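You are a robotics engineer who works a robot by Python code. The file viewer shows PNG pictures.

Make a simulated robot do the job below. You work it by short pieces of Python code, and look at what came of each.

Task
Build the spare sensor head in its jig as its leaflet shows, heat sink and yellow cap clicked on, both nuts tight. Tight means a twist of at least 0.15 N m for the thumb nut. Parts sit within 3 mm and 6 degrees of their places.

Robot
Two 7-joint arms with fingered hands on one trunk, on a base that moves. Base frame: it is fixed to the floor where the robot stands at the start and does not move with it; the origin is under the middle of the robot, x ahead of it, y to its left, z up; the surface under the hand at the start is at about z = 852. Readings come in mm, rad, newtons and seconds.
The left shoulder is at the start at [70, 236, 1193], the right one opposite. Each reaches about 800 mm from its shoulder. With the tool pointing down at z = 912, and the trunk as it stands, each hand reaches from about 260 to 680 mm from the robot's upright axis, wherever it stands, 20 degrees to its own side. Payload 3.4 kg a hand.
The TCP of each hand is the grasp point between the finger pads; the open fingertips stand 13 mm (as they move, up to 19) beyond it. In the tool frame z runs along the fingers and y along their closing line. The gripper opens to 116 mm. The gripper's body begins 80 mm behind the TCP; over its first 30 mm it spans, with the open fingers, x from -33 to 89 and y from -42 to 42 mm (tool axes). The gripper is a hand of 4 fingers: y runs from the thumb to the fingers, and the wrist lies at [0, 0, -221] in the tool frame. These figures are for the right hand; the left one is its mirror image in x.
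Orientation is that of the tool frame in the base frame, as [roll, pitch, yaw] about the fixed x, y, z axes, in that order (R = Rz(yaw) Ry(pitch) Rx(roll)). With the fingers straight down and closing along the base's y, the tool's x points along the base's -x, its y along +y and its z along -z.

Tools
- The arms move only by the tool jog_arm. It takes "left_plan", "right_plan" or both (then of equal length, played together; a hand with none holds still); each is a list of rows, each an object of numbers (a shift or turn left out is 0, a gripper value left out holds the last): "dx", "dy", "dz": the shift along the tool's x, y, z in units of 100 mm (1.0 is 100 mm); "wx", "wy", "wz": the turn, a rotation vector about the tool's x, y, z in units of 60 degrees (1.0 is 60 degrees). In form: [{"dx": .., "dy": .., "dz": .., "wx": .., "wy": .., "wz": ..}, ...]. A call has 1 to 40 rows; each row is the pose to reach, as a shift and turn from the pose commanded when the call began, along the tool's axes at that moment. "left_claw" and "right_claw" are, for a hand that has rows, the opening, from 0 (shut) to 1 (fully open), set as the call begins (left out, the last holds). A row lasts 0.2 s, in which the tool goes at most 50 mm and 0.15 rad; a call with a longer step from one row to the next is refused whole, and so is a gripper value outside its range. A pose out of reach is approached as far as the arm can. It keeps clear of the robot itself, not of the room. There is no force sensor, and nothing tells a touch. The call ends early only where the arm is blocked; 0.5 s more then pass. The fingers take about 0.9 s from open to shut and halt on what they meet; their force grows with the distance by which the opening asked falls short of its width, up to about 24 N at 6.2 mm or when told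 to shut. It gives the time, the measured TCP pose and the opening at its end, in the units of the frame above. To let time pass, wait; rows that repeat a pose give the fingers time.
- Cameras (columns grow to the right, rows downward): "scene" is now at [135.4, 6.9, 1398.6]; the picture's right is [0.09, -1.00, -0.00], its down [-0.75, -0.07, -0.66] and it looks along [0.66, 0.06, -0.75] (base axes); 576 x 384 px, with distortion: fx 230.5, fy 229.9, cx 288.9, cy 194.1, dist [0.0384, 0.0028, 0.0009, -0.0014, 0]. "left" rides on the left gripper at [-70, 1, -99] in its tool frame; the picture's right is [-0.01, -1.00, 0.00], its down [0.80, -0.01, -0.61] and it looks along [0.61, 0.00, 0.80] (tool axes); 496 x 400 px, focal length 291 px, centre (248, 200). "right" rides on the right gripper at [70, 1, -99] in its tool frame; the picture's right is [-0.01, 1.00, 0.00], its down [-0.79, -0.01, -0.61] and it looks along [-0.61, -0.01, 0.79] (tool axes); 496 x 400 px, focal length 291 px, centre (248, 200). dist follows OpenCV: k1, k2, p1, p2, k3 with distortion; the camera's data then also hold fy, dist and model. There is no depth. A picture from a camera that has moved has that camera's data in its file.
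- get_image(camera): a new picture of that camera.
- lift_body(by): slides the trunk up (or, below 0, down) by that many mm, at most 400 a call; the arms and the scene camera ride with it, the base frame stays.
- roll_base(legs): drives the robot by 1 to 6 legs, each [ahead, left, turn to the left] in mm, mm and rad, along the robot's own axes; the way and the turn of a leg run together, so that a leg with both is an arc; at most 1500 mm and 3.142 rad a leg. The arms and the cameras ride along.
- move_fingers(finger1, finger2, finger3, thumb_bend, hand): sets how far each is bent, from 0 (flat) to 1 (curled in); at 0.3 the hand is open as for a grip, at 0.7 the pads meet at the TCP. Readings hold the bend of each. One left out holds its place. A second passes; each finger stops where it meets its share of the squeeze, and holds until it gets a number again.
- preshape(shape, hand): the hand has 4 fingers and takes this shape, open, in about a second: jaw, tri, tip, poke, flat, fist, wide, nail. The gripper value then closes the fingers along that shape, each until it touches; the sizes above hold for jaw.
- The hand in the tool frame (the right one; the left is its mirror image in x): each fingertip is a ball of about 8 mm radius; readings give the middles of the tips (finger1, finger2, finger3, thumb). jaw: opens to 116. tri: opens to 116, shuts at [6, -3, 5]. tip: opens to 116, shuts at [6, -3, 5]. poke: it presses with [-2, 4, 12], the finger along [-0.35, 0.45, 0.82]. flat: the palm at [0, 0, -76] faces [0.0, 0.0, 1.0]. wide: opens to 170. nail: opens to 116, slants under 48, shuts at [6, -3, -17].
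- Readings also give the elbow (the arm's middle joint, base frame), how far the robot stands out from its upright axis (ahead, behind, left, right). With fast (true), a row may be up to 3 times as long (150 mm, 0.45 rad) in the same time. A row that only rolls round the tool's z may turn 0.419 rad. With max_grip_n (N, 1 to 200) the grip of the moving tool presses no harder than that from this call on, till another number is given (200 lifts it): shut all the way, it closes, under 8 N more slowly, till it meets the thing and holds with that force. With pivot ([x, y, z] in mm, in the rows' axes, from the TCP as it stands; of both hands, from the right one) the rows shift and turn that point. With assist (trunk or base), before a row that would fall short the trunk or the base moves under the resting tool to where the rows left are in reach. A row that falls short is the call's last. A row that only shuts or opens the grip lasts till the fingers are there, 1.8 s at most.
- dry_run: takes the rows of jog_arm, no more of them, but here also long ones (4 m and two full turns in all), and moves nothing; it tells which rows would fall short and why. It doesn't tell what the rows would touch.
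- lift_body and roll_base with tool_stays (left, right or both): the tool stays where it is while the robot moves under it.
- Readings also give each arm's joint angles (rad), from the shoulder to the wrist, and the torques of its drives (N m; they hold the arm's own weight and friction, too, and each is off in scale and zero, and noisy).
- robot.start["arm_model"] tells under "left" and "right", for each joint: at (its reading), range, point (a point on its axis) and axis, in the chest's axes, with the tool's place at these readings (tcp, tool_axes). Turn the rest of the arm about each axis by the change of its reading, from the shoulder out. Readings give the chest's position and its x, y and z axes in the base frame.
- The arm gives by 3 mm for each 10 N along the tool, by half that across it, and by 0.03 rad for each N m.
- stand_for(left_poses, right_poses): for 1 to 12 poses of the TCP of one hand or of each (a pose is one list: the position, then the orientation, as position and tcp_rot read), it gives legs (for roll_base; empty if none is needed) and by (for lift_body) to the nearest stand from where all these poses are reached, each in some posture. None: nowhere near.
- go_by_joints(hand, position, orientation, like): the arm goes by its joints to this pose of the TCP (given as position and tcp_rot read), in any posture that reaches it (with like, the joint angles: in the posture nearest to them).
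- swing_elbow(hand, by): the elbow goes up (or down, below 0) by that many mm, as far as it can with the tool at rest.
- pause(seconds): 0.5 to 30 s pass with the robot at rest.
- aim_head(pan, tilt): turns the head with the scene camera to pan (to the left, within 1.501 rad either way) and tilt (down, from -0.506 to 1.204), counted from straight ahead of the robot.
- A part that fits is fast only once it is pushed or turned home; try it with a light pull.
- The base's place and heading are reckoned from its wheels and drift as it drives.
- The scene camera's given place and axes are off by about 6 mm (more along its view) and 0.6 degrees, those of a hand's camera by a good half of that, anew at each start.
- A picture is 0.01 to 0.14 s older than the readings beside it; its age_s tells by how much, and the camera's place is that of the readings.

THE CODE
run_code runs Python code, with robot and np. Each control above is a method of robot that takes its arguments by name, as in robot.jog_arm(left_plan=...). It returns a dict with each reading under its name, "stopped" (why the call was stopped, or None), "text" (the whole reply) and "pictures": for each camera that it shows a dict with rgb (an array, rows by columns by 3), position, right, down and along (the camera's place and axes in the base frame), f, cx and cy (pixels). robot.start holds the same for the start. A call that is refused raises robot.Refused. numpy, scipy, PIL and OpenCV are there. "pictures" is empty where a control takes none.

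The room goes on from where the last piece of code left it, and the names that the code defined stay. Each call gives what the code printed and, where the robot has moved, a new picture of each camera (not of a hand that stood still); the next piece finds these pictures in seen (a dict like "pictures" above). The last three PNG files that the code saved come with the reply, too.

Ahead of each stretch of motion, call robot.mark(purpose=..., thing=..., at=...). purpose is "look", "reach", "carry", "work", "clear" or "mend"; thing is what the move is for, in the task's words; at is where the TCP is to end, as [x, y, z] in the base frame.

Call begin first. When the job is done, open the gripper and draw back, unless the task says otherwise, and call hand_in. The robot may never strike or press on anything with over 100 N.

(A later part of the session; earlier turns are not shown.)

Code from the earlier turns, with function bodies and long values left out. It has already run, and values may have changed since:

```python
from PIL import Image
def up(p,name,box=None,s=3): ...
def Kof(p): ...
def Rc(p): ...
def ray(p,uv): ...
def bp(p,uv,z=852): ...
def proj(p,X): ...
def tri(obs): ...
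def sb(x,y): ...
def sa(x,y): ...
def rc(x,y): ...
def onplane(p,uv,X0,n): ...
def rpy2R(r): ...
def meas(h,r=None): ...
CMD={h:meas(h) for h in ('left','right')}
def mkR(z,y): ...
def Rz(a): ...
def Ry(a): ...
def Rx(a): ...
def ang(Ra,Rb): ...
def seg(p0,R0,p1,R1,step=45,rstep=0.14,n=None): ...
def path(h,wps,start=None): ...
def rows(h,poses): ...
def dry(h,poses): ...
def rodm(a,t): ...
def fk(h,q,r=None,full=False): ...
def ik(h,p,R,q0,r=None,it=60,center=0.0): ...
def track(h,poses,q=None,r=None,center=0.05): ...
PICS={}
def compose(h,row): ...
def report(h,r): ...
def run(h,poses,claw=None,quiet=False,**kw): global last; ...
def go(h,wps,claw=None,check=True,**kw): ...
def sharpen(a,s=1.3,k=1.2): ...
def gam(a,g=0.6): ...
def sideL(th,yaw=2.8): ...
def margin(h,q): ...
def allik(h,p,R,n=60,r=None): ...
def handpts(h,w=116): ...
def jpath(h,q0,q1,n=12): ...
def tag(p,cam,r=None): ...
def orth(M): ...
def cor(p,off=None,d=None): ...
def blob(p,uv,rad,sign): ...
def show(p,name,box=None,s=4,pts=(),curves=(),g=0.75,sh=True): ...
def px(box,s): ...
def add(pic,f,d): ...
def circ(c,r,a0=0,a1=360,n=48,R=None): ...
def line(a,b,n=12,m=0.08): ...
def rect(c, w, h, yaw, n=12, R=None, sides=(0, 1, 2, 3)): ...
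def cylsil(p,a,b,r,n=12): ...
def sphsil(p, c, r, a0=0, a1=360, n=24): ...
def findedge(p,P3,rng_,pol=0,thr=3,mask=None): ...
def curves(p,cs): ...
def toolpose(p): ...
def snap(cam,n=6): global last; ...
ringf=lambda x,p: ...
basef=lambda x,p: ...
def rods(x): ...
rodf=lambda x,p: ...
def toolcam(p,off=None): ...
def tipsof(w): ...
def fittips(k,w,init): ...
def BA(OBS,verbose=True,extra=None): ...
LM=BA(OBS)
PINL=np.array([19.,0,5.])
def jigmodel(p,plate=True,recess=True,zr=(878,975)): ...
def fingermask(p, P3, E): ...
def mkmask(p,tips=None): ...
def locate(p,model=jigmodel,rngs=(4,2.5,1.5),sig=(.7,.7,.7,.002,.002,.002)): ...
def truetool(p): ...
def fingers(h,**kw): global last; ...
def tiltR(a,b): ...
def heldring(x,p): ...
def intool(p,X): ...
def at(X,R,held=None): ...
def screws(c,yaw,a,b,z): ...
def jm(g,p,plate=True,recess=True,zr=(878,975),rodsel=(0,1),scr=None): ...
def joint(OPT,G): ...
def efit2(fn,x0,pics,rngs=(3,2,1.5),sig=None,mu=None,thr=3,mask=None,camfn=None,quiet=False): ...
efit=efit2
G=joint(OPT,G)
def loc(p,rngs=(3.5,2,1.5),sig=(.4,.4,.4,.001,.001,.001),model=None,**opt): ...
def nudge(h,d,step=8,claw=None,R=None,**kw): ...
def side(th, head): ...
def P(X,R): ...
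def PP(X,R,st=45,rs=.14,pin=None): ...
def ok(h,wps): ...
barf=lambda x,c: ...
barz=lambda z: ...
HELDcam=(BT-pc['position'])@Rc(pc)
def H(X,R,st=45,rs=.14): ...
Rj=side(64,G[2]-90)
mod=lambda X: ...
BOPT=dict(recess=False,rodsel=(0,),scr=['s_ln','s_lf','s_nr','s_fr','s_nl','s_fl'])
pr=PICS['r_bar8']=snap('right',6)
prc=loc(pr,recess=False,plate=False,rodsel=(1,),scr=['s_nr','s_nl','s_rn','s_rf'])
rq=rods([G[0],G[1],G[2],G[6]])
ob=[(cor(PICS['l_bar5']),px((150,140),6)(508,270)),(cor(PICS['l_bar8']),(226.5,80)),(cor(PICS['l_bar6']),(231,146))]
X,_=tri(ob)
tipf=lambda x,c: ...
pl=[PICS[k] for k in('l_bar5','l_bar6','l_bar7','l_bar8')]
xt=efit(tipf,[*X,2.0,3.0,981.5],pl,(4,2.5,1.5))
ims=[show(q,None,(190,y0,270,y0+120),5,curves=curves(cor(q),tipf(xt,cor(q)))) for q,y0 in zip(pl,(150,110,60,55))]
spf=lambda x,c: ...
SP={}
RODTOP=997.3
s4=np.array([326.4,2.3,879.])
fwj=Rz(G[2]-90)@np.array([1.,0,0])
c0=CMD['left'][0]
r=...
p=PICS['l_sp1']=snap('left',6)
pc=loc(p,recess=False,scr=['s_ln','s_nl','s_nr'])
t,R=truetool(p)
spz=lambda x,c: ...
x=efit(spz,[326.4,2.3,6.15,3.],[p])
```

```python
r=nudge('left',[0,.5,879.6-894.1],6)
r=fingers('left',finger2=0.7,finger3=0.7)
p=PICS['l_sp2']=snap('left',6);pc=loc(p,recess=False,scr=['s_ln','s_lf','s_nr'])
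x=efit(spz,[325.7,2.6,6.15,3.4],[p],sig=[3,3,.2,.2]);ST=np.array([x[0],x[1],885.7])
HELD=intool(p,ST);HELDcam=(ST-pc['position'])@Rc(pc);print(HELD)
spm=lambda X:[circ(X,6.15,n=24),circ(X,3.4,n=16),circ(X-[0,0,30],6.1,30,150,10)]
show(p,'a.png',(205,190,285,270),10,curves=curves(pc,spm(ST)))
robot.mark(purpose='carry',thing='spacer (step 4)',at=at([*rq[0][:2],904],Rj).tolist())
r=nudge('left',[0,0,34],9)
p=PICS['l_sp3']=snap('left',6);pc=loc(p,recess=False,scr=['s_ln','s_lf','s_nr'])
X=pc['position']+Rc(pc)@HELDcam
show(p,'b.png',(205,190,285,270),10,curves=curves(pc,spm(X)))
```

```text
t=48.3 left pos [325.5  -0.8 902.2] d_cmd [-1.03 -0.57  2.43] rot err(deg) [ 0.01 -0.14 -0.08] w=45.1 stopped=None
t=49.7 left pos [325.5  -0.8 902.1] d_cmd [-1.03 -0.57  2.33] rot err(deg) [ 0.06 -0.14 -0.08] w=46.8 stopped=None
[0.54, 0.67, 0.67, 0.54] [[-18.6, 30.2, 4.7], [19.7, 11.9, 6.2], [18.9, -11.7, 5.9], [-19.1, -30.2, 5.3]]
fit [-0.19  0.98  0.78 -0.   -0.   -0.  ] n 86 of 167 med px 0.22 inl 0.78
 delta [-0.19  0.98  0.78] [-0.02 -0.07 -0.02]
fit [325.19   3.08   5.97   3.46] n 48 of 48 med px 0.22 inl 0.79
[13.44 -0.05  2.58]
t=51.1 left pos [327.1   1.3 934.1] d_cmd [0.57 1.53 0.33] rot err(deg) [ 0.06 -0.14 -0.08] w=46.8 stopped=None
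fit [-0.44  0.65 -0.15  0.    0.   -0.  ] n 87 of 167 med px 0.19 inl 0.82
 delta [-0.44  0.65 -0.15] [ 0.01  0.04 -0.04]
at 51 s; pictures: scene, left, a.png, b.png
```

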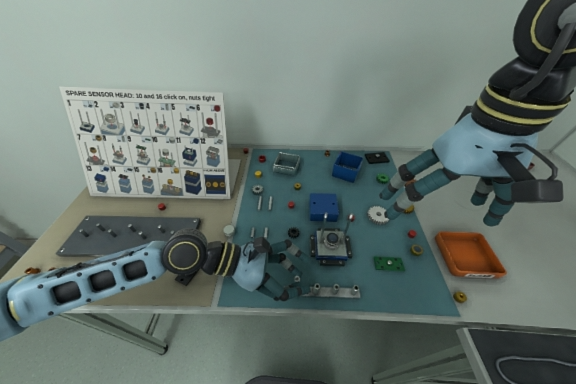

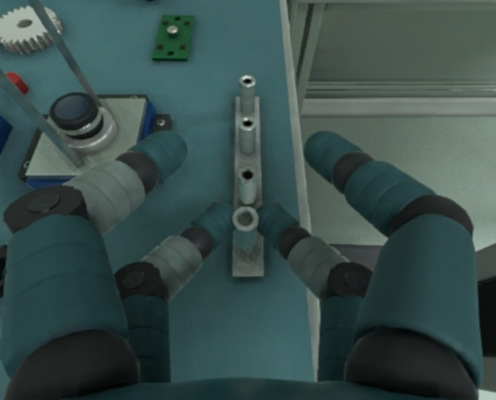

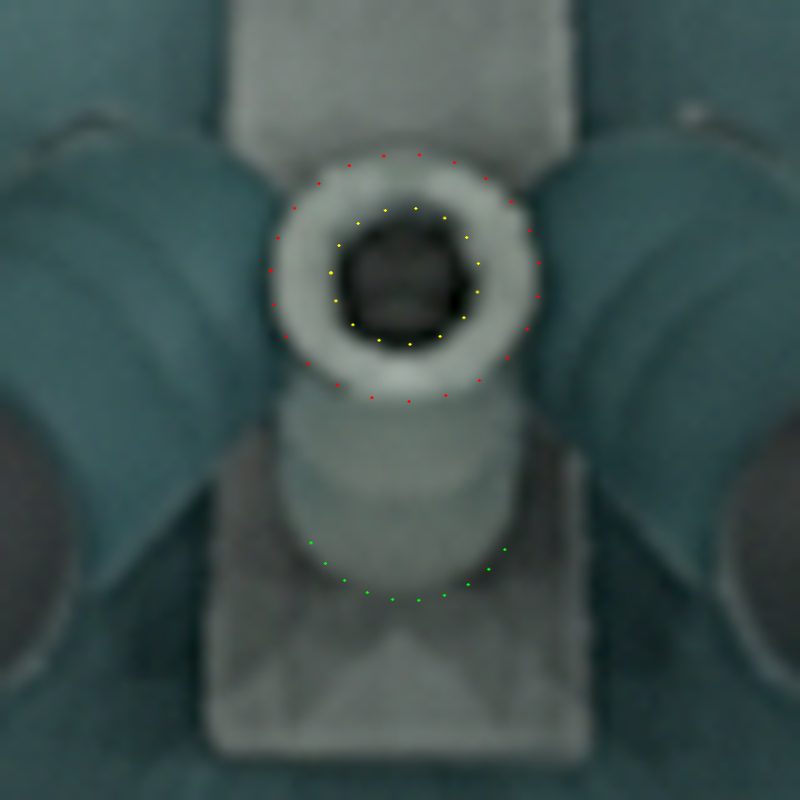

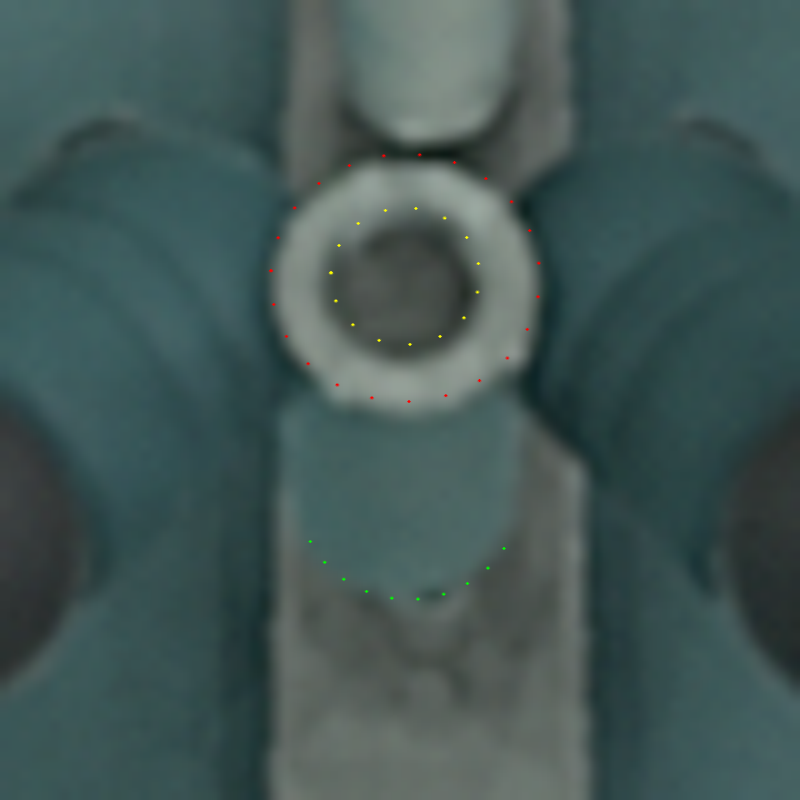

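```python
T0=np.array([443.75,-50.5,RODTOP]);T1=np.array([445.95,-105.45,RODTOP])
r=go('left',[H([350,-2,975],Rj,40),H([410,-22,1035],Rj,40),H([436,-42,1040],Rj,20),H(T0+[0,0,36],Rj,8)])
p=PICS['l_sp4']=snap('left',8);pr=PICS['r_sp4']=snap('right',8)
pc=loc(p,recess=False,zr=(905,975));prc=loc(pr,recess=False,scr=['s_nr','s_nl','s_rn','s_rf'])
X=pc['position']+Rc(pc)@HELDcam;print('bottom',X-[0,0,30],X-[0,0,30]-T0)
def tipm(c,T): return [circ(T,2.0,n=12)]+cylsil(c,T-[0,0,15],T-[0,0,2],3.0,8)
show(p,'a.png',(190,110,300,330),6,curves=curves(pc,spm(X)+tipm(pc,T0)+tipm(pc,T1)+jm(G,pc)))
show(pr,'b.png',(310,130,440,230),10,curves=curves(prc,[circ(X,6.1),circ(X-[0,0,30],6.1)]+tipm(prc,T0)+tipm(prc,T1)))
```

```text
t=53.3 left pos [ 445.3  -53.5 1045.9] d_cmd [ 1.35  0.57 -0.61] rot err(deg) [ 0.06 -0.04 -0.28] w=46.8 stopped=None
fit [-1.18 -0.69 -0.01 -0.   -0.   -0.  ] n 120 of 232 med px 0.26 inl 0.85
 delta [-1.18 -0.69 -0.01] [-0.05 -0.04 -0.09]
fit [ 0.92  0.16  0.24  0.   -0.   -0.  ] n 174 of 180 med px 0.14 inl 0.97
 delta [0.92 0.16 0.24] [ 0.03 -0.13 -0.03]
bottom [ 443.72  -51.2  1003.56] [-0.03 -0.7   6.26]
at 53 s; pictures: scene, left, a.png, b.png
```

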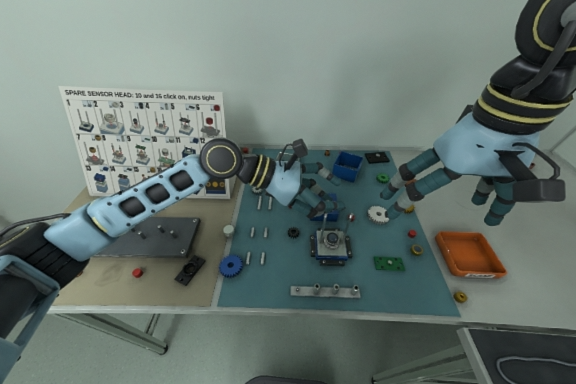

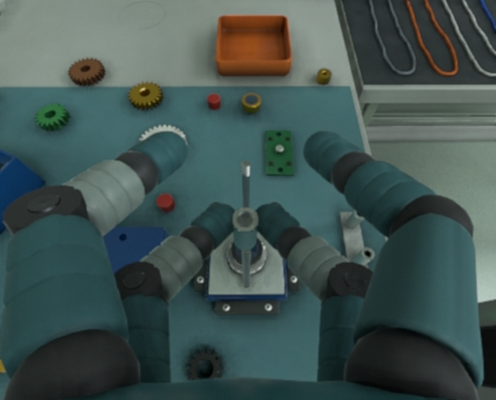

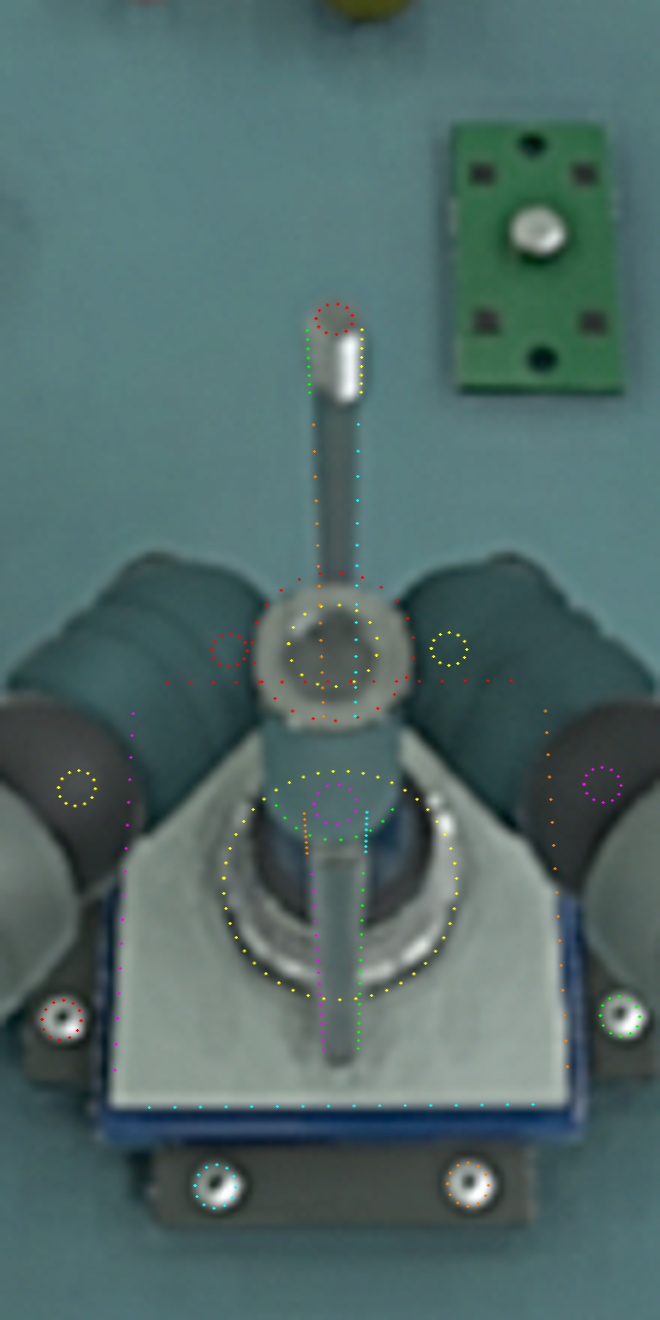

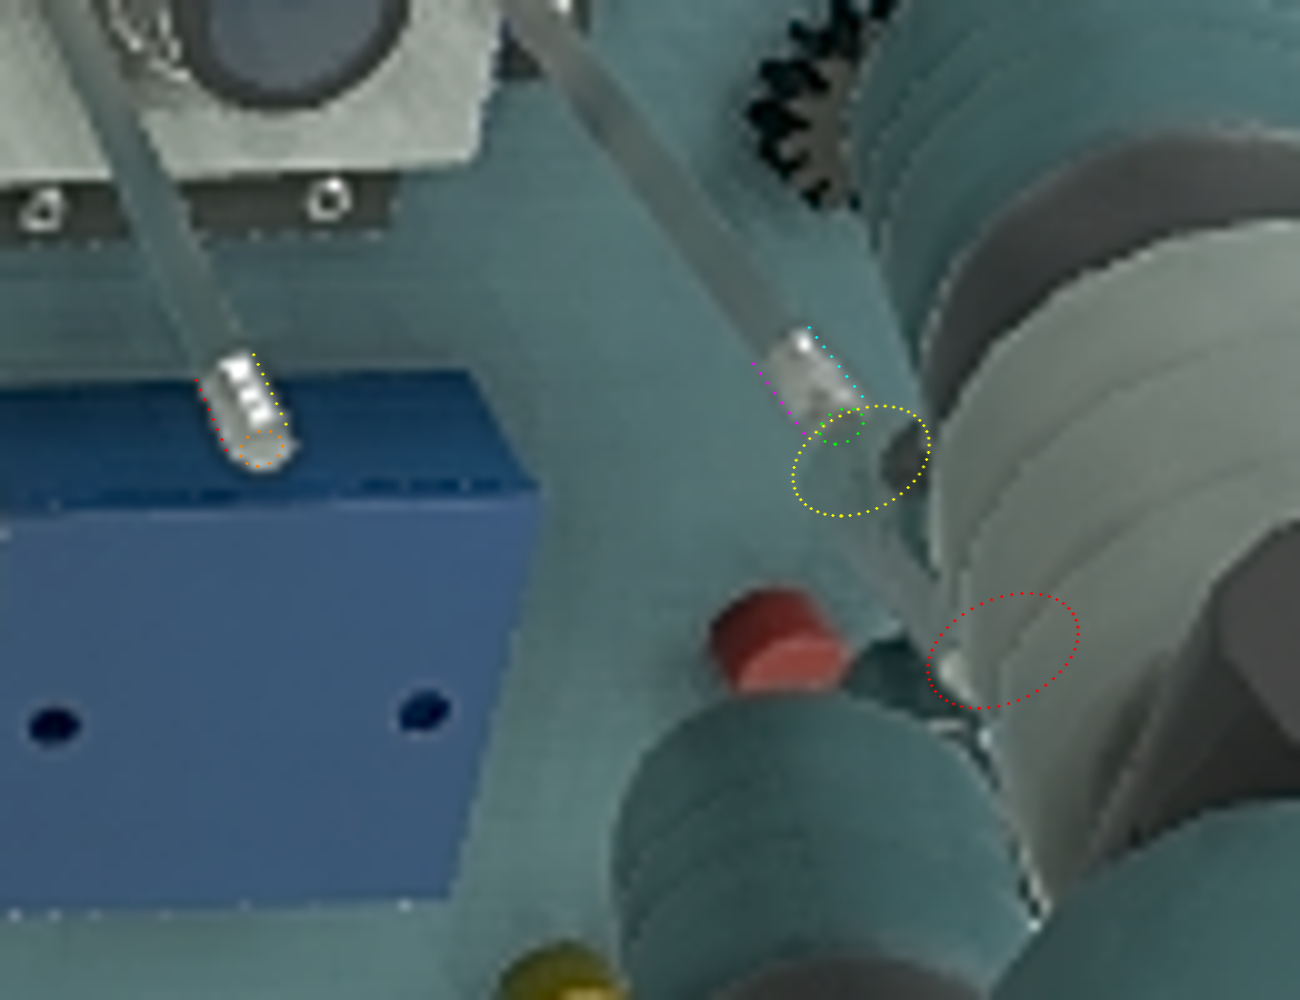

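```python
r=go('left',[(CMD['left'][0]+[0,.5,-3],Rj,3),(CMD['left'][0]+[0,.5,-16],Rj,2.6)],check=False)
p=PICS['l_sp5']=snap('left',6);pc=loc(p,recess=False,zr=(905,975))
X=pc['position']+Rc(pc)@HELDcam;print('bottom',X-[0,0,30],X-[0,0,30]-T0)
a=show(PICS['l_sp4'],None,(205,150,285,290),7);b=show(p,None,(205,150,285,290),7,curves=curves(pc,spm(X)+tipm(pc,T0)+tipm(pc,T1)))
Image.fromarray(np.hstack([a,b])).save('a.png')
```

```text
t=55.1 left pos [ 442.3  -52.7 1032.3] d_cmd [-1.65  0.87  1.79] rot err(deg) [ 0.06 -0.14 -0.08] w=46.8 stopped=None
fit [ 0.04 -0.05  0.21 -0.   -0.   -0.  ] n 108 of 232 med px 0.18 inl 0.83
 delta [ 0.04 -0.05  0.21] [-0.   -0.05 -0.05]
bottom [442.13 -50.81 987.76] [-1.62 -0.31 -9.54]
at 55 s; pictures: scene, left, a.png
```

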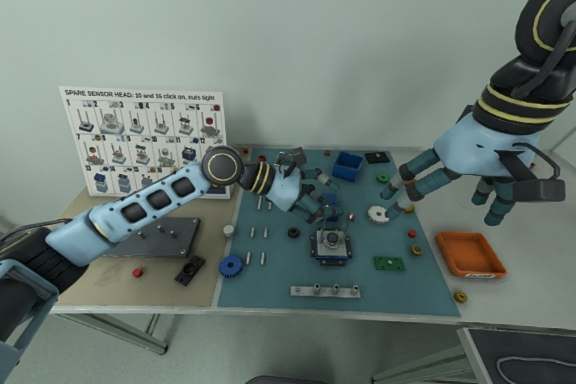

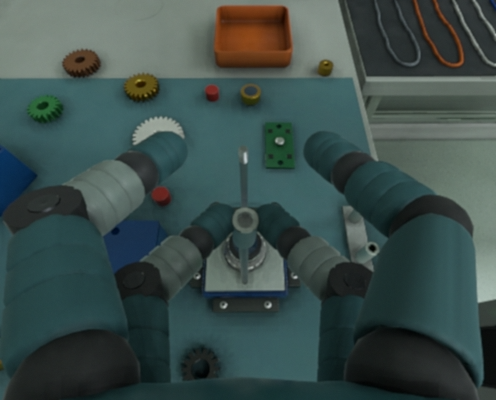

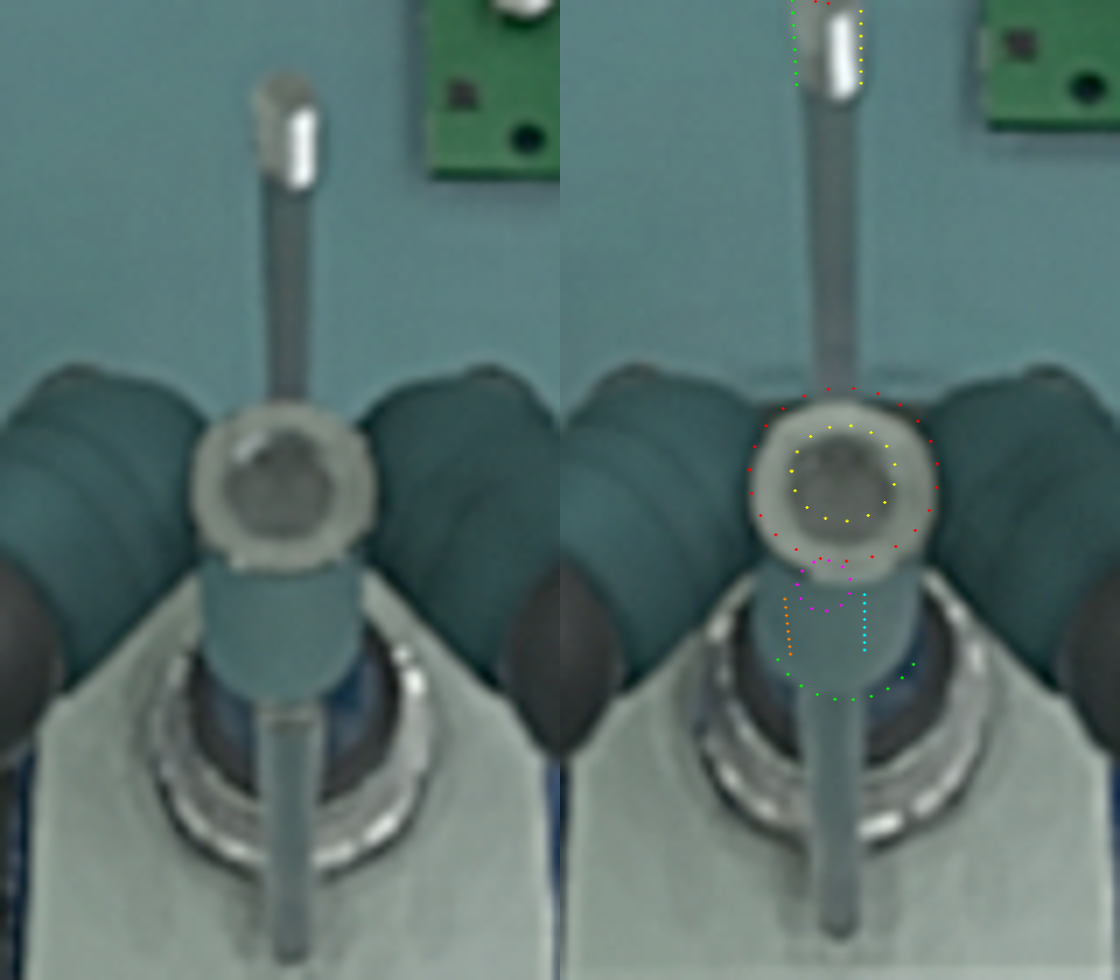

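```python
c0=CMD['left'][0]
r=go('left',[(c0+[1.3,.1,-6],Rj,6),(c0+[1.2,.1,-100],Rj,14),(c0+[1.2,.1,-111.5],Rj,6)])
p=PICS['l_sp6']=snap('left',6);pc=loc(p,recess=False,rodsel=(1,),zr=(915,975))
X=pc['position']+Rc(pc)@HELDcam;print('bottom',X-[0,0,30],X-[0,0,30]-T0)
show(p,'a.png',(170,120,330,320),6,curves=curves(pc,spm(X)))
```

```text
t=58.4 left pos [445.3 -53.  920.2] d_cmd [0.15 0.47 1.19] rot err(deg) [ 0.06 -0.09 -0.18] w=46.8 stopped=None
fit [-0.29 -1.17 -0.33 -0.   -0.   -0.  ] n 132 of 200 med px 0.28 inl 0.65
 delta [-0.29 -1.17 -0.33] [-0.04 -0.04 -0.01]
bottom [444.2 -50.1 876.5] [   0.45    0.4  -120.8 ]
at 58 s; pictures: scene, left, a.png
```

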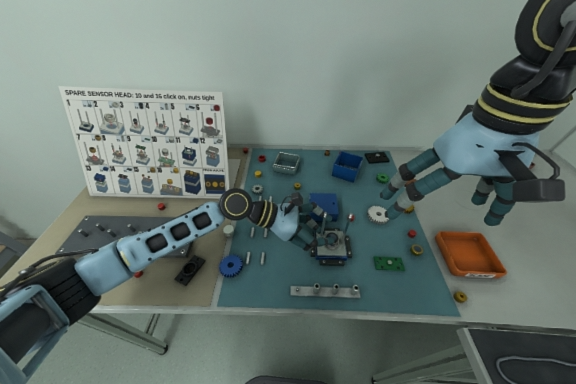

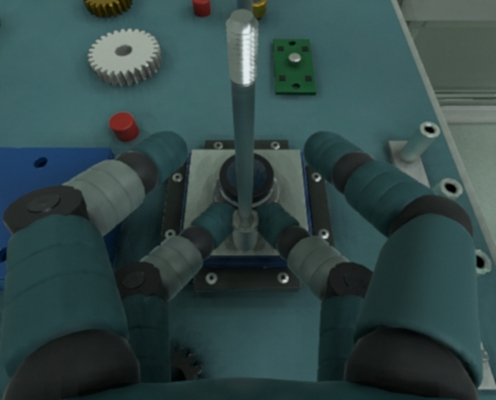

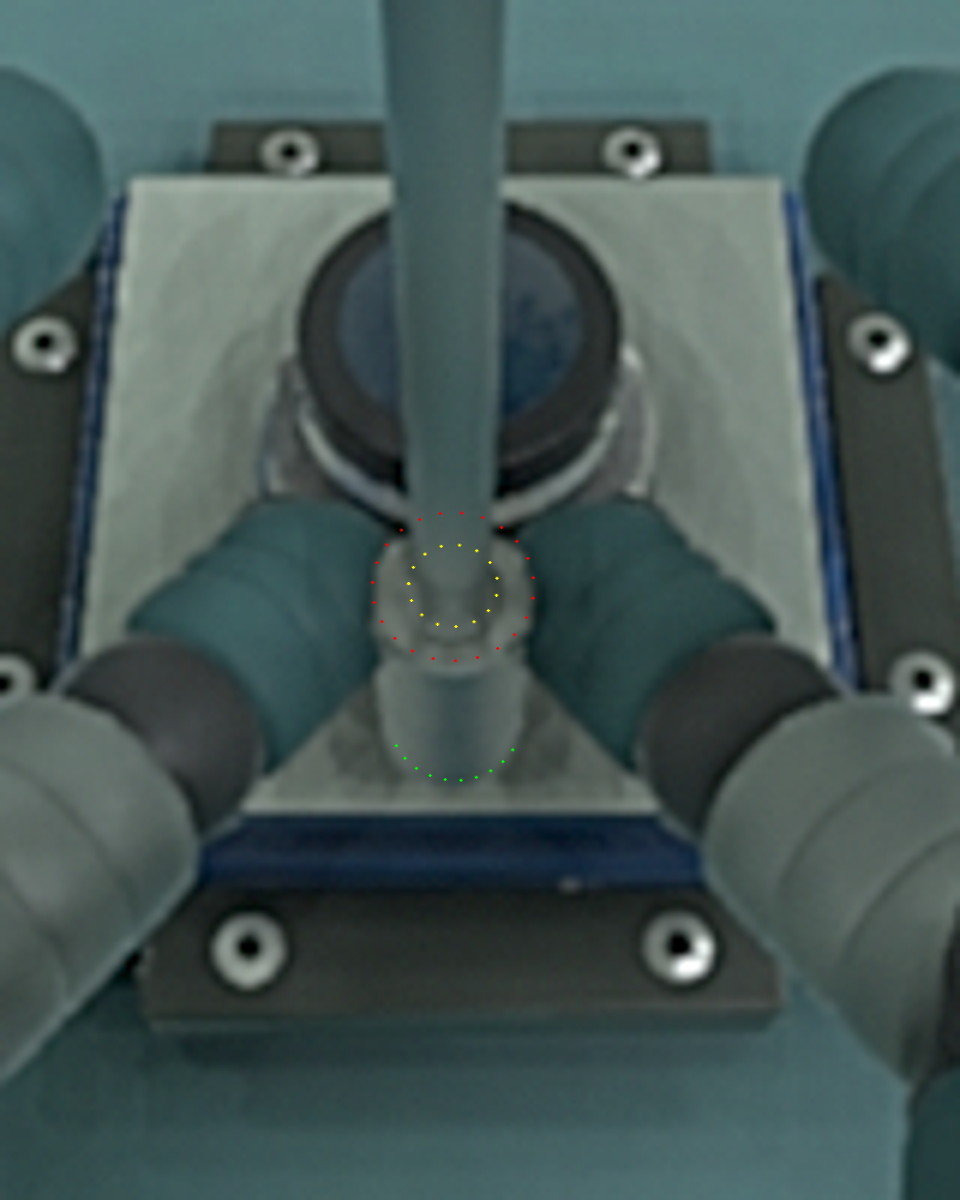

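```python
s3=np.array([327.7,-39.3,879.]);c0=CMD['left'][0]
robot.mark(purpose='clear',thing='spacer (step 4)',at=(c0+[-2,38,14]).tolist())
r=go('left',[(c0+[0,0,0],Rj,10),(c0+[0,8,3],Rj,8),(c0+[-2,38,14],Rj,30)],claw=0.40)
robot.mark(purpose='reach',thing='second spacer (step 4)',at=(s3-Rj@PINL).tolist())
r=go('left',[PP([385,-16,912],Rj,35),PP([335,-34,905],Rj,30),PP(s3-fwj*.8+[0,0,15],Rj,15)])
p=PICS['l_sp7']=snap('left',6);pc=loc(p,recess=False,scr=['s_ln','s_nl','s_nr'],zr=(905,975))
t,R=truetool(p);pin=t+R@PINL;print('pinch',pin)
x=efit(spz,[327.7,-39.3,6.15,3.4],[p],sig=[3,3,.2,.2])
show(p,'a.png',None,3,curves=curves(pc,spz(x,pc)+jm(G,pc)))
```

```text
t=59.9 left pos [442.  -15.  933.7] d_cmd [-1.15  0.47  0.69] rot err(deg) [ 0.06 -0.14 -0.08] w=46.7 stopped=None
t=62.2 left pos [326.6 -41.7 912.2] d_cmd [-1.23  0.63 -1.07] rot err(deg) [ 0.06 -0.09 -0.18] w=46.7 stopped=None
fit [-1.42 -0.33 -0.47  0.    0.   -0.  ] n 26 of 167 med px 0.12 inl 0.92
 delta [-1.42 -0.33 -0.47] [ 0.01  0.08 -0.07]
pinch [325.89 -38.37 893.8 ]
fit [327.2  -39.98   6.02   3.32] n 47 of 48 med px 0.14 inl 0.83
at 62 s; pictures: scene, left, a.png
```

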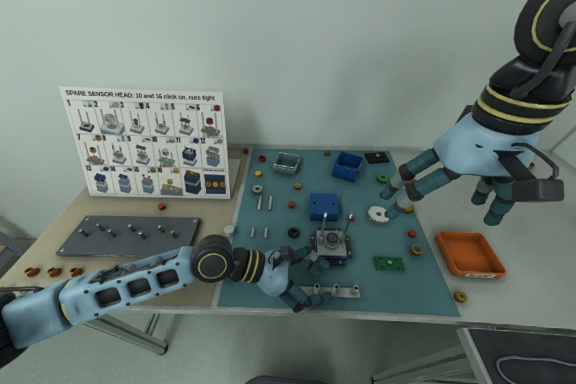

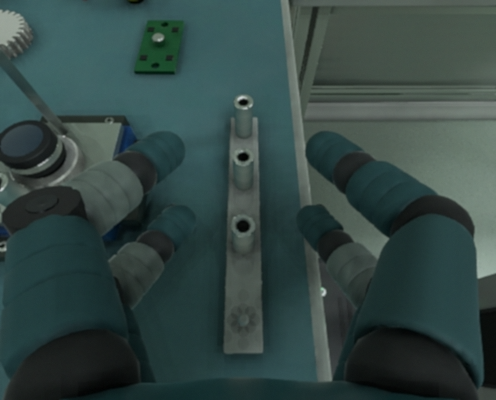

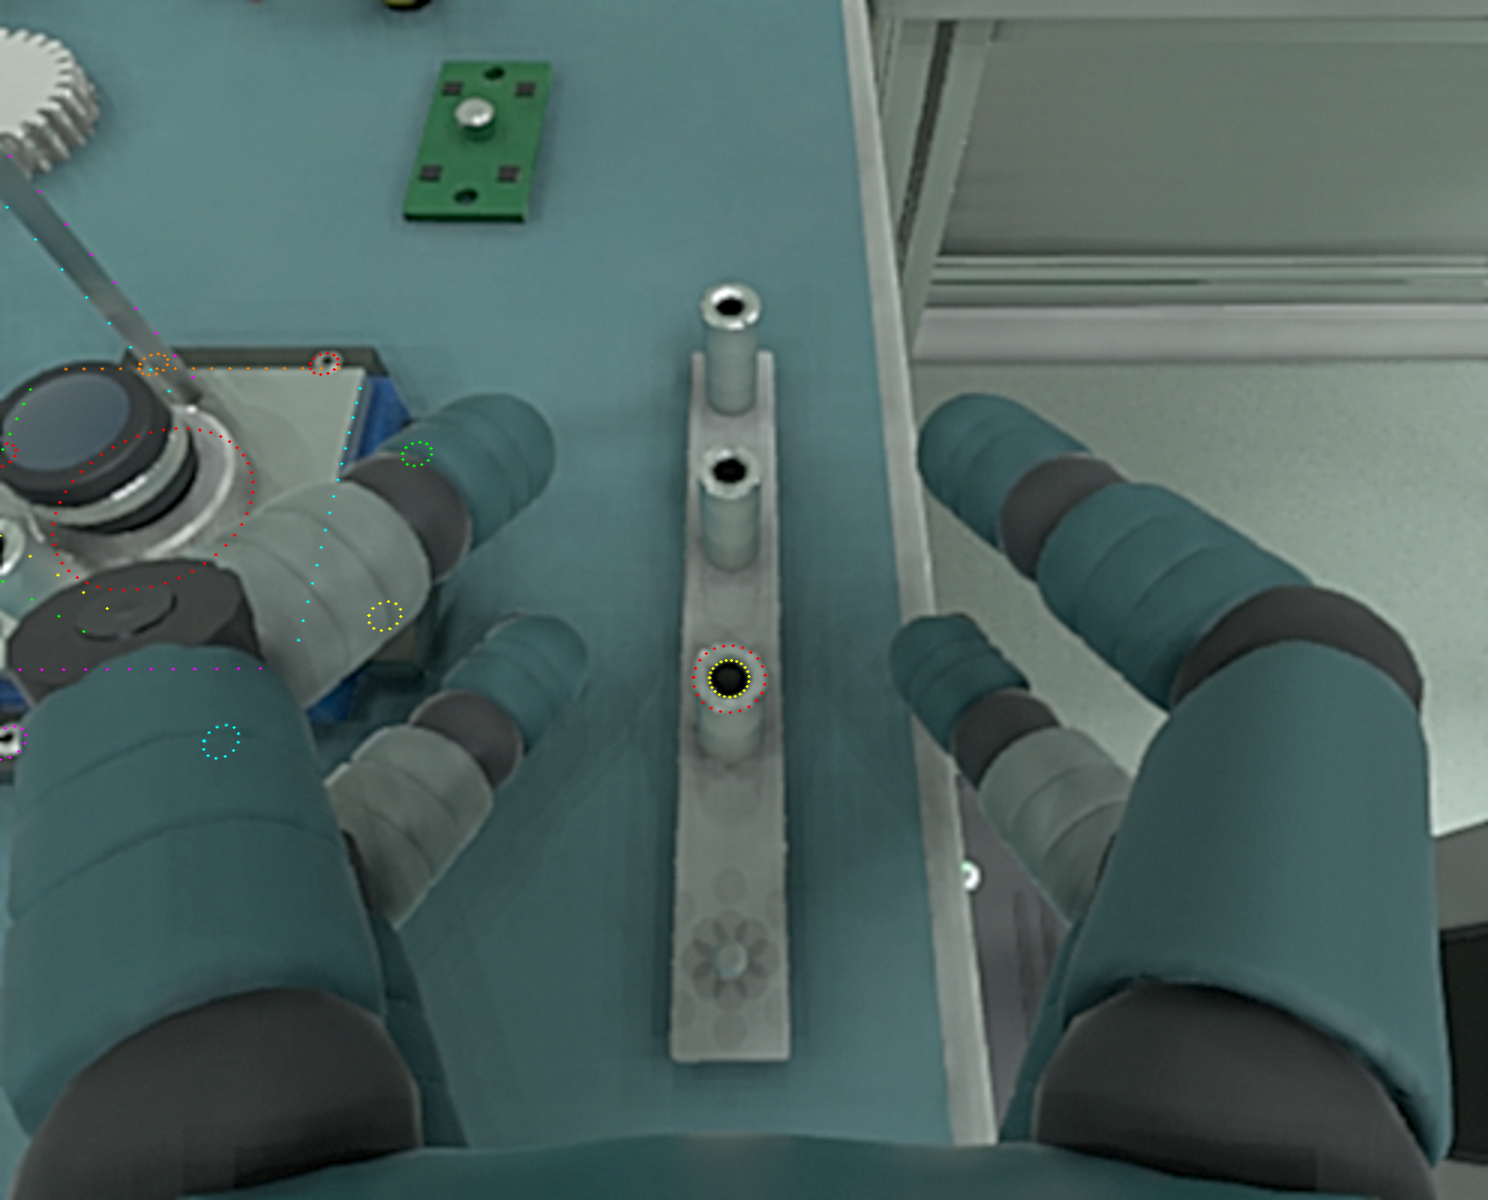

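```python
r=nudge('left',[x[0]-pin[0],x[1]+0.6-pin[1],879.3-pin[2]],6)
r=fingers('left',finger2=0.7,finger3=0.7)
p=PICS['l_sp8']=snap('left',6);pc=loc(p,recess=False,scr=['s_ln','s_lf','s_nr'],zr=(905,975))
x=efit(spz,[327.3,-39.6,6.1,3.4],[p],sig=[3,3,.2,.2]);ST=np.array([x[0],x[1],885.7])
HELD=intool(p,ST);HELDcam=(ST-pc['position'])@Rc(pc);print(HELD)
a=show(p,None,(205,150,285,290),7,curves=curves(pc,spm(ST)))
robot.mark(purpose='carry',thing='second spacer (step 4)',at=at([*T1[:2],945],Rj).tolist())
r=go('left',[(CMD['left'][0]+[0,0,30],Rj,10),H([340,-42,975],Rj,35),H([375,-60,1032],Rj,35),H([436,-98,1042],Rj,30),H(T1+[0,0,42],Rj,12),H(T1+[0,0,36],Rj,4)])
p=PICS['l_sp9']=snap('left',8);pr=PICS['r_sp9']=snap('right',8)
pc=loc(p,recess=False,zr=(905,975));prc=loc(pr,recess=False,scr=['s_nr','s_nl','s_rn','s_rf'],zr=(905,975))
X=pc['position']+Rc(pc)@HELDcam;print('bottom',X-[0,0,30],X-[0,0,30]-T1)
b=show(p,None,(205,190,285,330),7,curves=curves(pc,spm(X)+tipm(pc,T0)+tipm(pc,T1)))
Image.fromarray(np.hstack([a,b])).save('a.png')
show(pr,'b.png',(310,130,440,230),10,curves=curves(prc,[circ(X,6.1),circ(X-[0,0,30],6.1)]+tipm(prc,T0)+tipm(prc,T1)))
```

```text
t=63.1 left pos [329.  -43.2 899.4] d_cmd [-0.13  0.15  0.63] rot err(deg) [ 0.   -0.09 -0.18] w=46.7 stopped=None
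t=64.5 left pos [329.  -43.2 898.9] d_cmd [-0.13  0.15  0.13] rot err(deg) [ 0.06 -0.09 -0.18] w=48.6 stopped=None
[0.54, 0.67, 0.67, 0.54] [[-19.2, 31.2, 5.4], [18.9, 11.2, 6.5], [18.5, -12.2, 5.2], [-18.5, -32.2, 5.2]]
fit [-0.24 -1.    0.8  -0.   -0.   -0.  ] n 20 of 167 med px 0.1 inl 0.9
 delta [-0.24 -1.    0.8 ] [-0.09 -0.02 -0.04]
fit [329.86 -38.64   6.02   3.42] n 48 of 48 med px 0.37 inl 0.75
[13.96 -0.16  2.34]
t=67.8 left pos [ 445.1 -108.4 1047. ] d_cmd [-1.18  1.06  0.13] rot err(deg) [ 0.06 -0.14 -0.08] w=48.6 stopped=None
code14:14: RuntimeWarning: invalid value encountered in sqrt
  c=r/d;q=np.sqrt(1-c*c)
fit [-1.75 -0.08 -0.03 -0.    0.   -0.  ] n 207 of 232 med px 0.25 inl 0.67
 delta [-1.75 -0.08 -0.03] [-0.17  0.1  -0.08]
fit [ 1.06 -0.25  0.07  0.   -0.   -0.  ] n 173 of 180 med px 0.23 inl 0.89
 delta [ 1.06 -0.25  0.07] [ 0.03 -0.1  -0.05]
bottom [ 444.83 -105.93 1004.  ] [-1.12 -0.48  6.7 ]
at 68 s; pictures: scene, left, a.png, b.png
```

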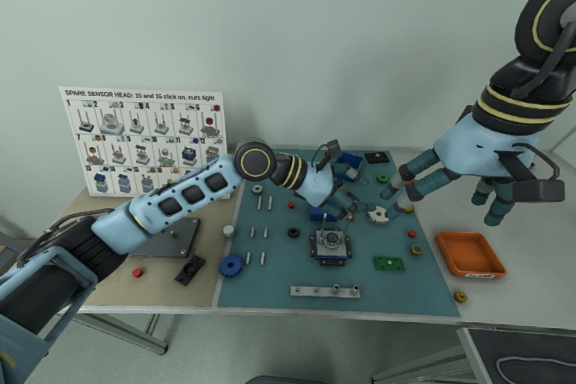

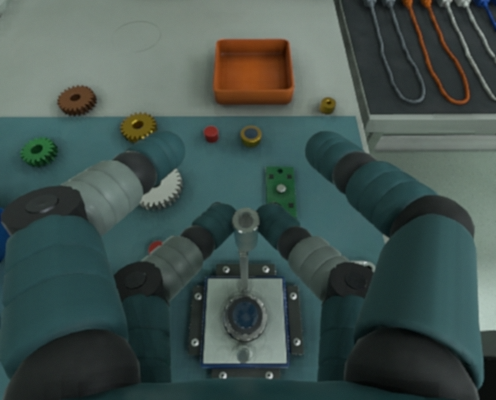

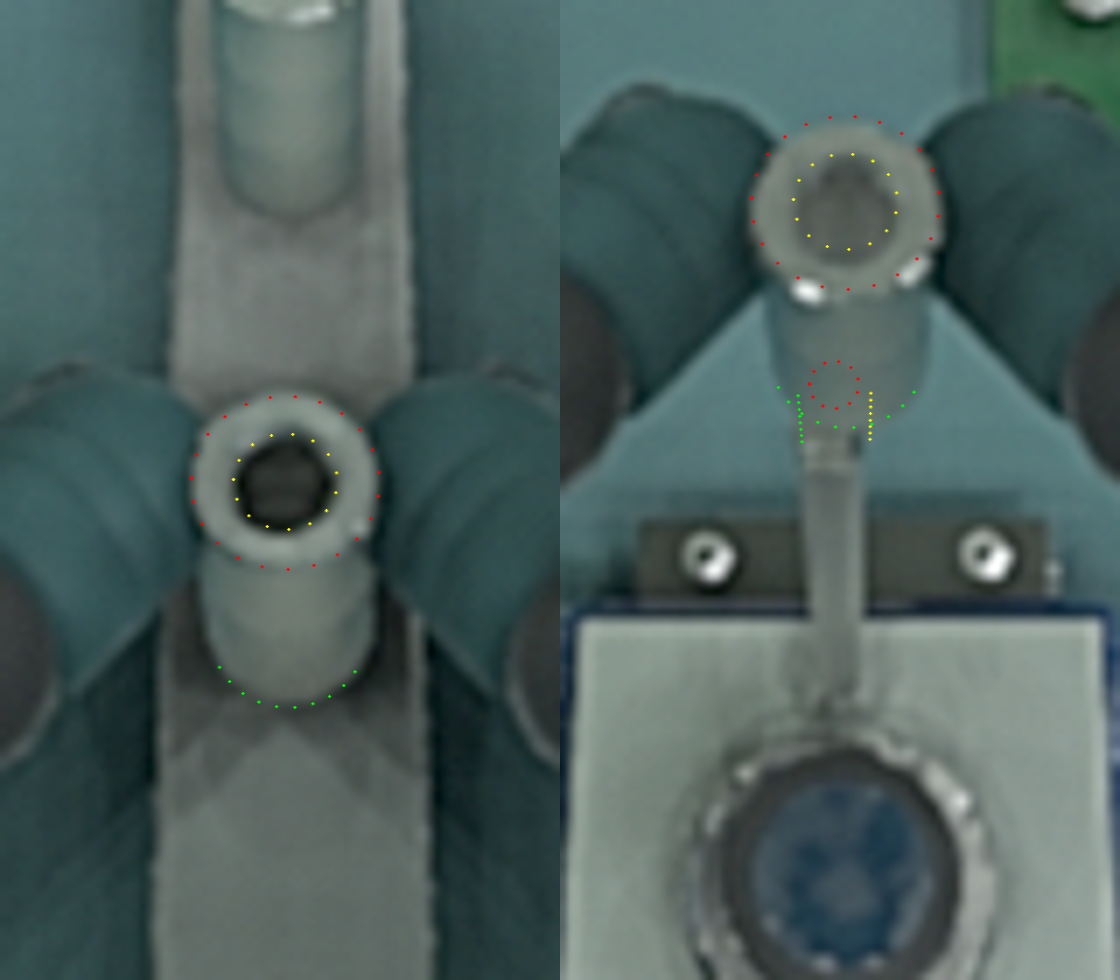

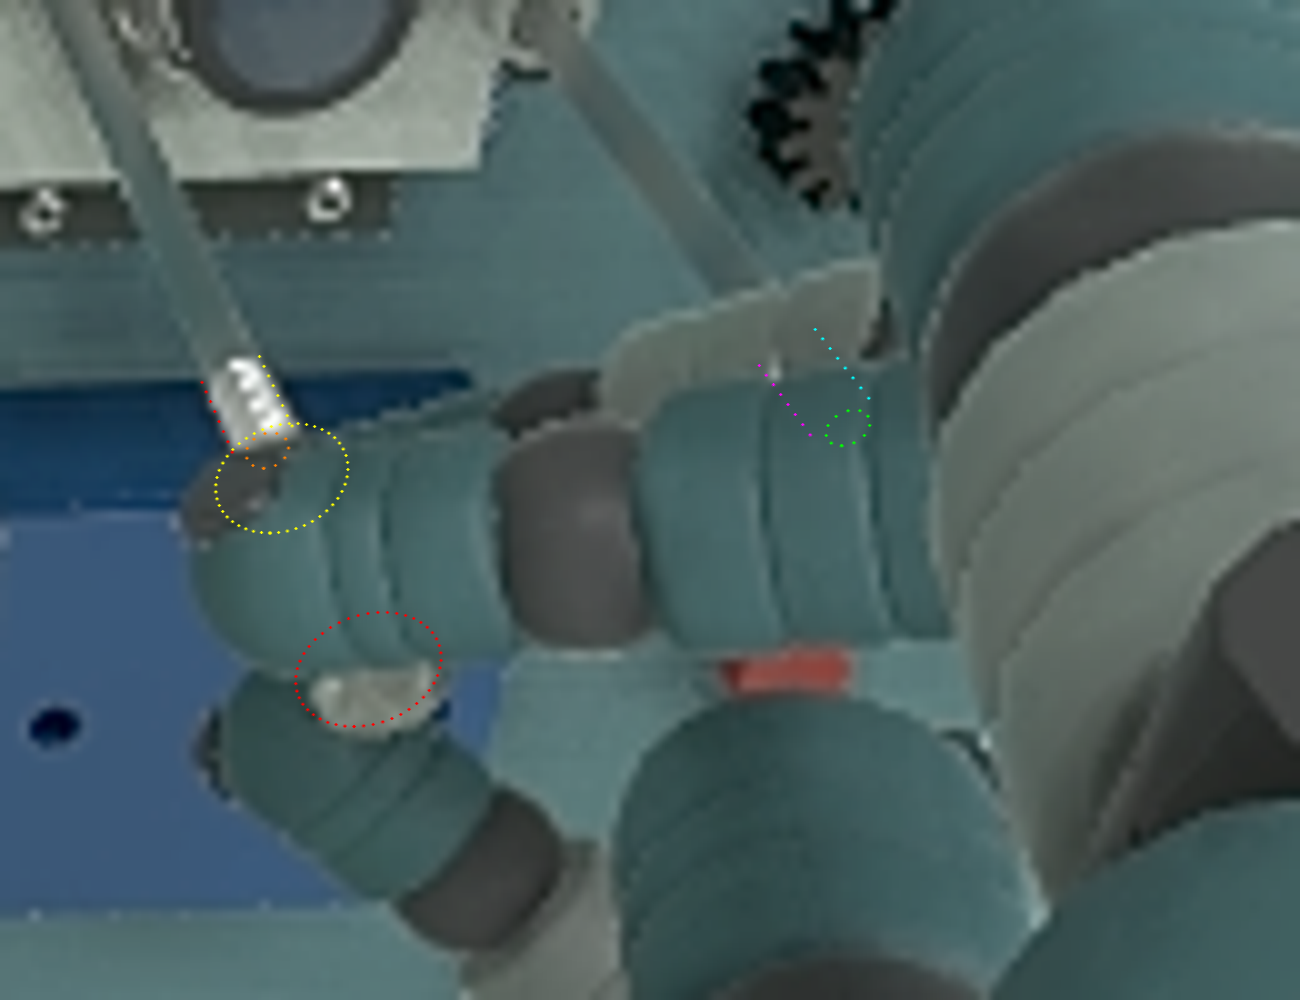

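```python
r=nudge('left',[1.3,0,-4],2.2)
p=PICS['l_sp10']=snap('left',6);pc=loc(p,recess=False,zr=(880,975),rodsel=(1,))
X=pc['position']+Rc(pc)@HELDcam;print('bottom',X-[0,0,30],X-[0,0,30]-T1)
show(p,'a.png',(205,190,285,330),7,curves=curves(pc,spm(X)+tipm(pc,T1)))
```

```text
t=68.6 left pos [ 446.3 -108.5 1043.4] d_cmd [-1.28  0.96  0.53] rot err(deg) [ 0.06 -0.09 -0.18] w=48.6 stopped=None
fit [-1.12 -0.15 -0.42  0.    0.    0.  ] n 179 of 200 med px 0.36 inl 0.68
 delta [-1.12 -0.15 -0.42] [0.03 0.07 0.01]
bottom [ 445.98 -106.16  999.97] [ 0.03 -0.71  2.67]
at 69 s; pictures: scene, left, a.png
```

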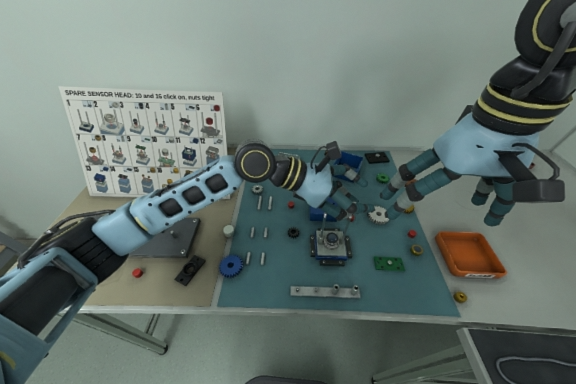

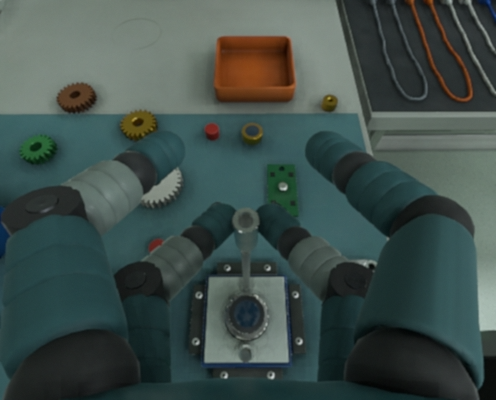

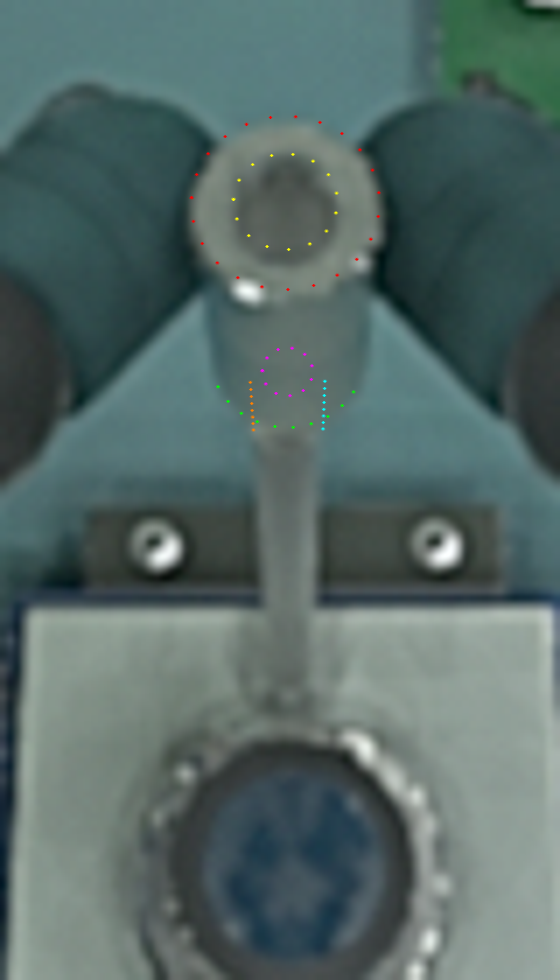

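```python
r=nudge('left',[0,.2,-13],2.6)
p=PICS['l_sp11']=snap('left',6);pc=loc(p,recess=False,zr=(880,970),rodsel=(1,))
X=pc['position']+Rc(pc)@HELDcam;print('bottom',X-[0,0,30],X-[0,0,30]-T1)
a=show(PICS['l_sp10'],None,(205,190,285,330),7);b=show(p,None,(205,190,285,330),7,curves=curves(pc,spm(X)+tipm(pc,T1)))
Image.fromarray(np.hstack([a,b])).save('a.png')
```

```text
t=70.2 left pos [ 446.7 -108.8 1030. ] d_cmd [-0.88  0.46  0.13] rot err(deg) [ 0.06 -0.09 -0.18] w=48.6 stopped=None
fit [-1.61 -0.95  0.06 -0.    0.   -0.  ] n 174 of 200 med px 0.43 inl 0.63
 delta [-1.61 -0.95  0.06] [-0.07  0.07 -0.01]
bottom [ 446.61 -105.72  986.37] [  0.66  -0.27 -10.93]
at 70 s; pictures: scene, left, a.png
```

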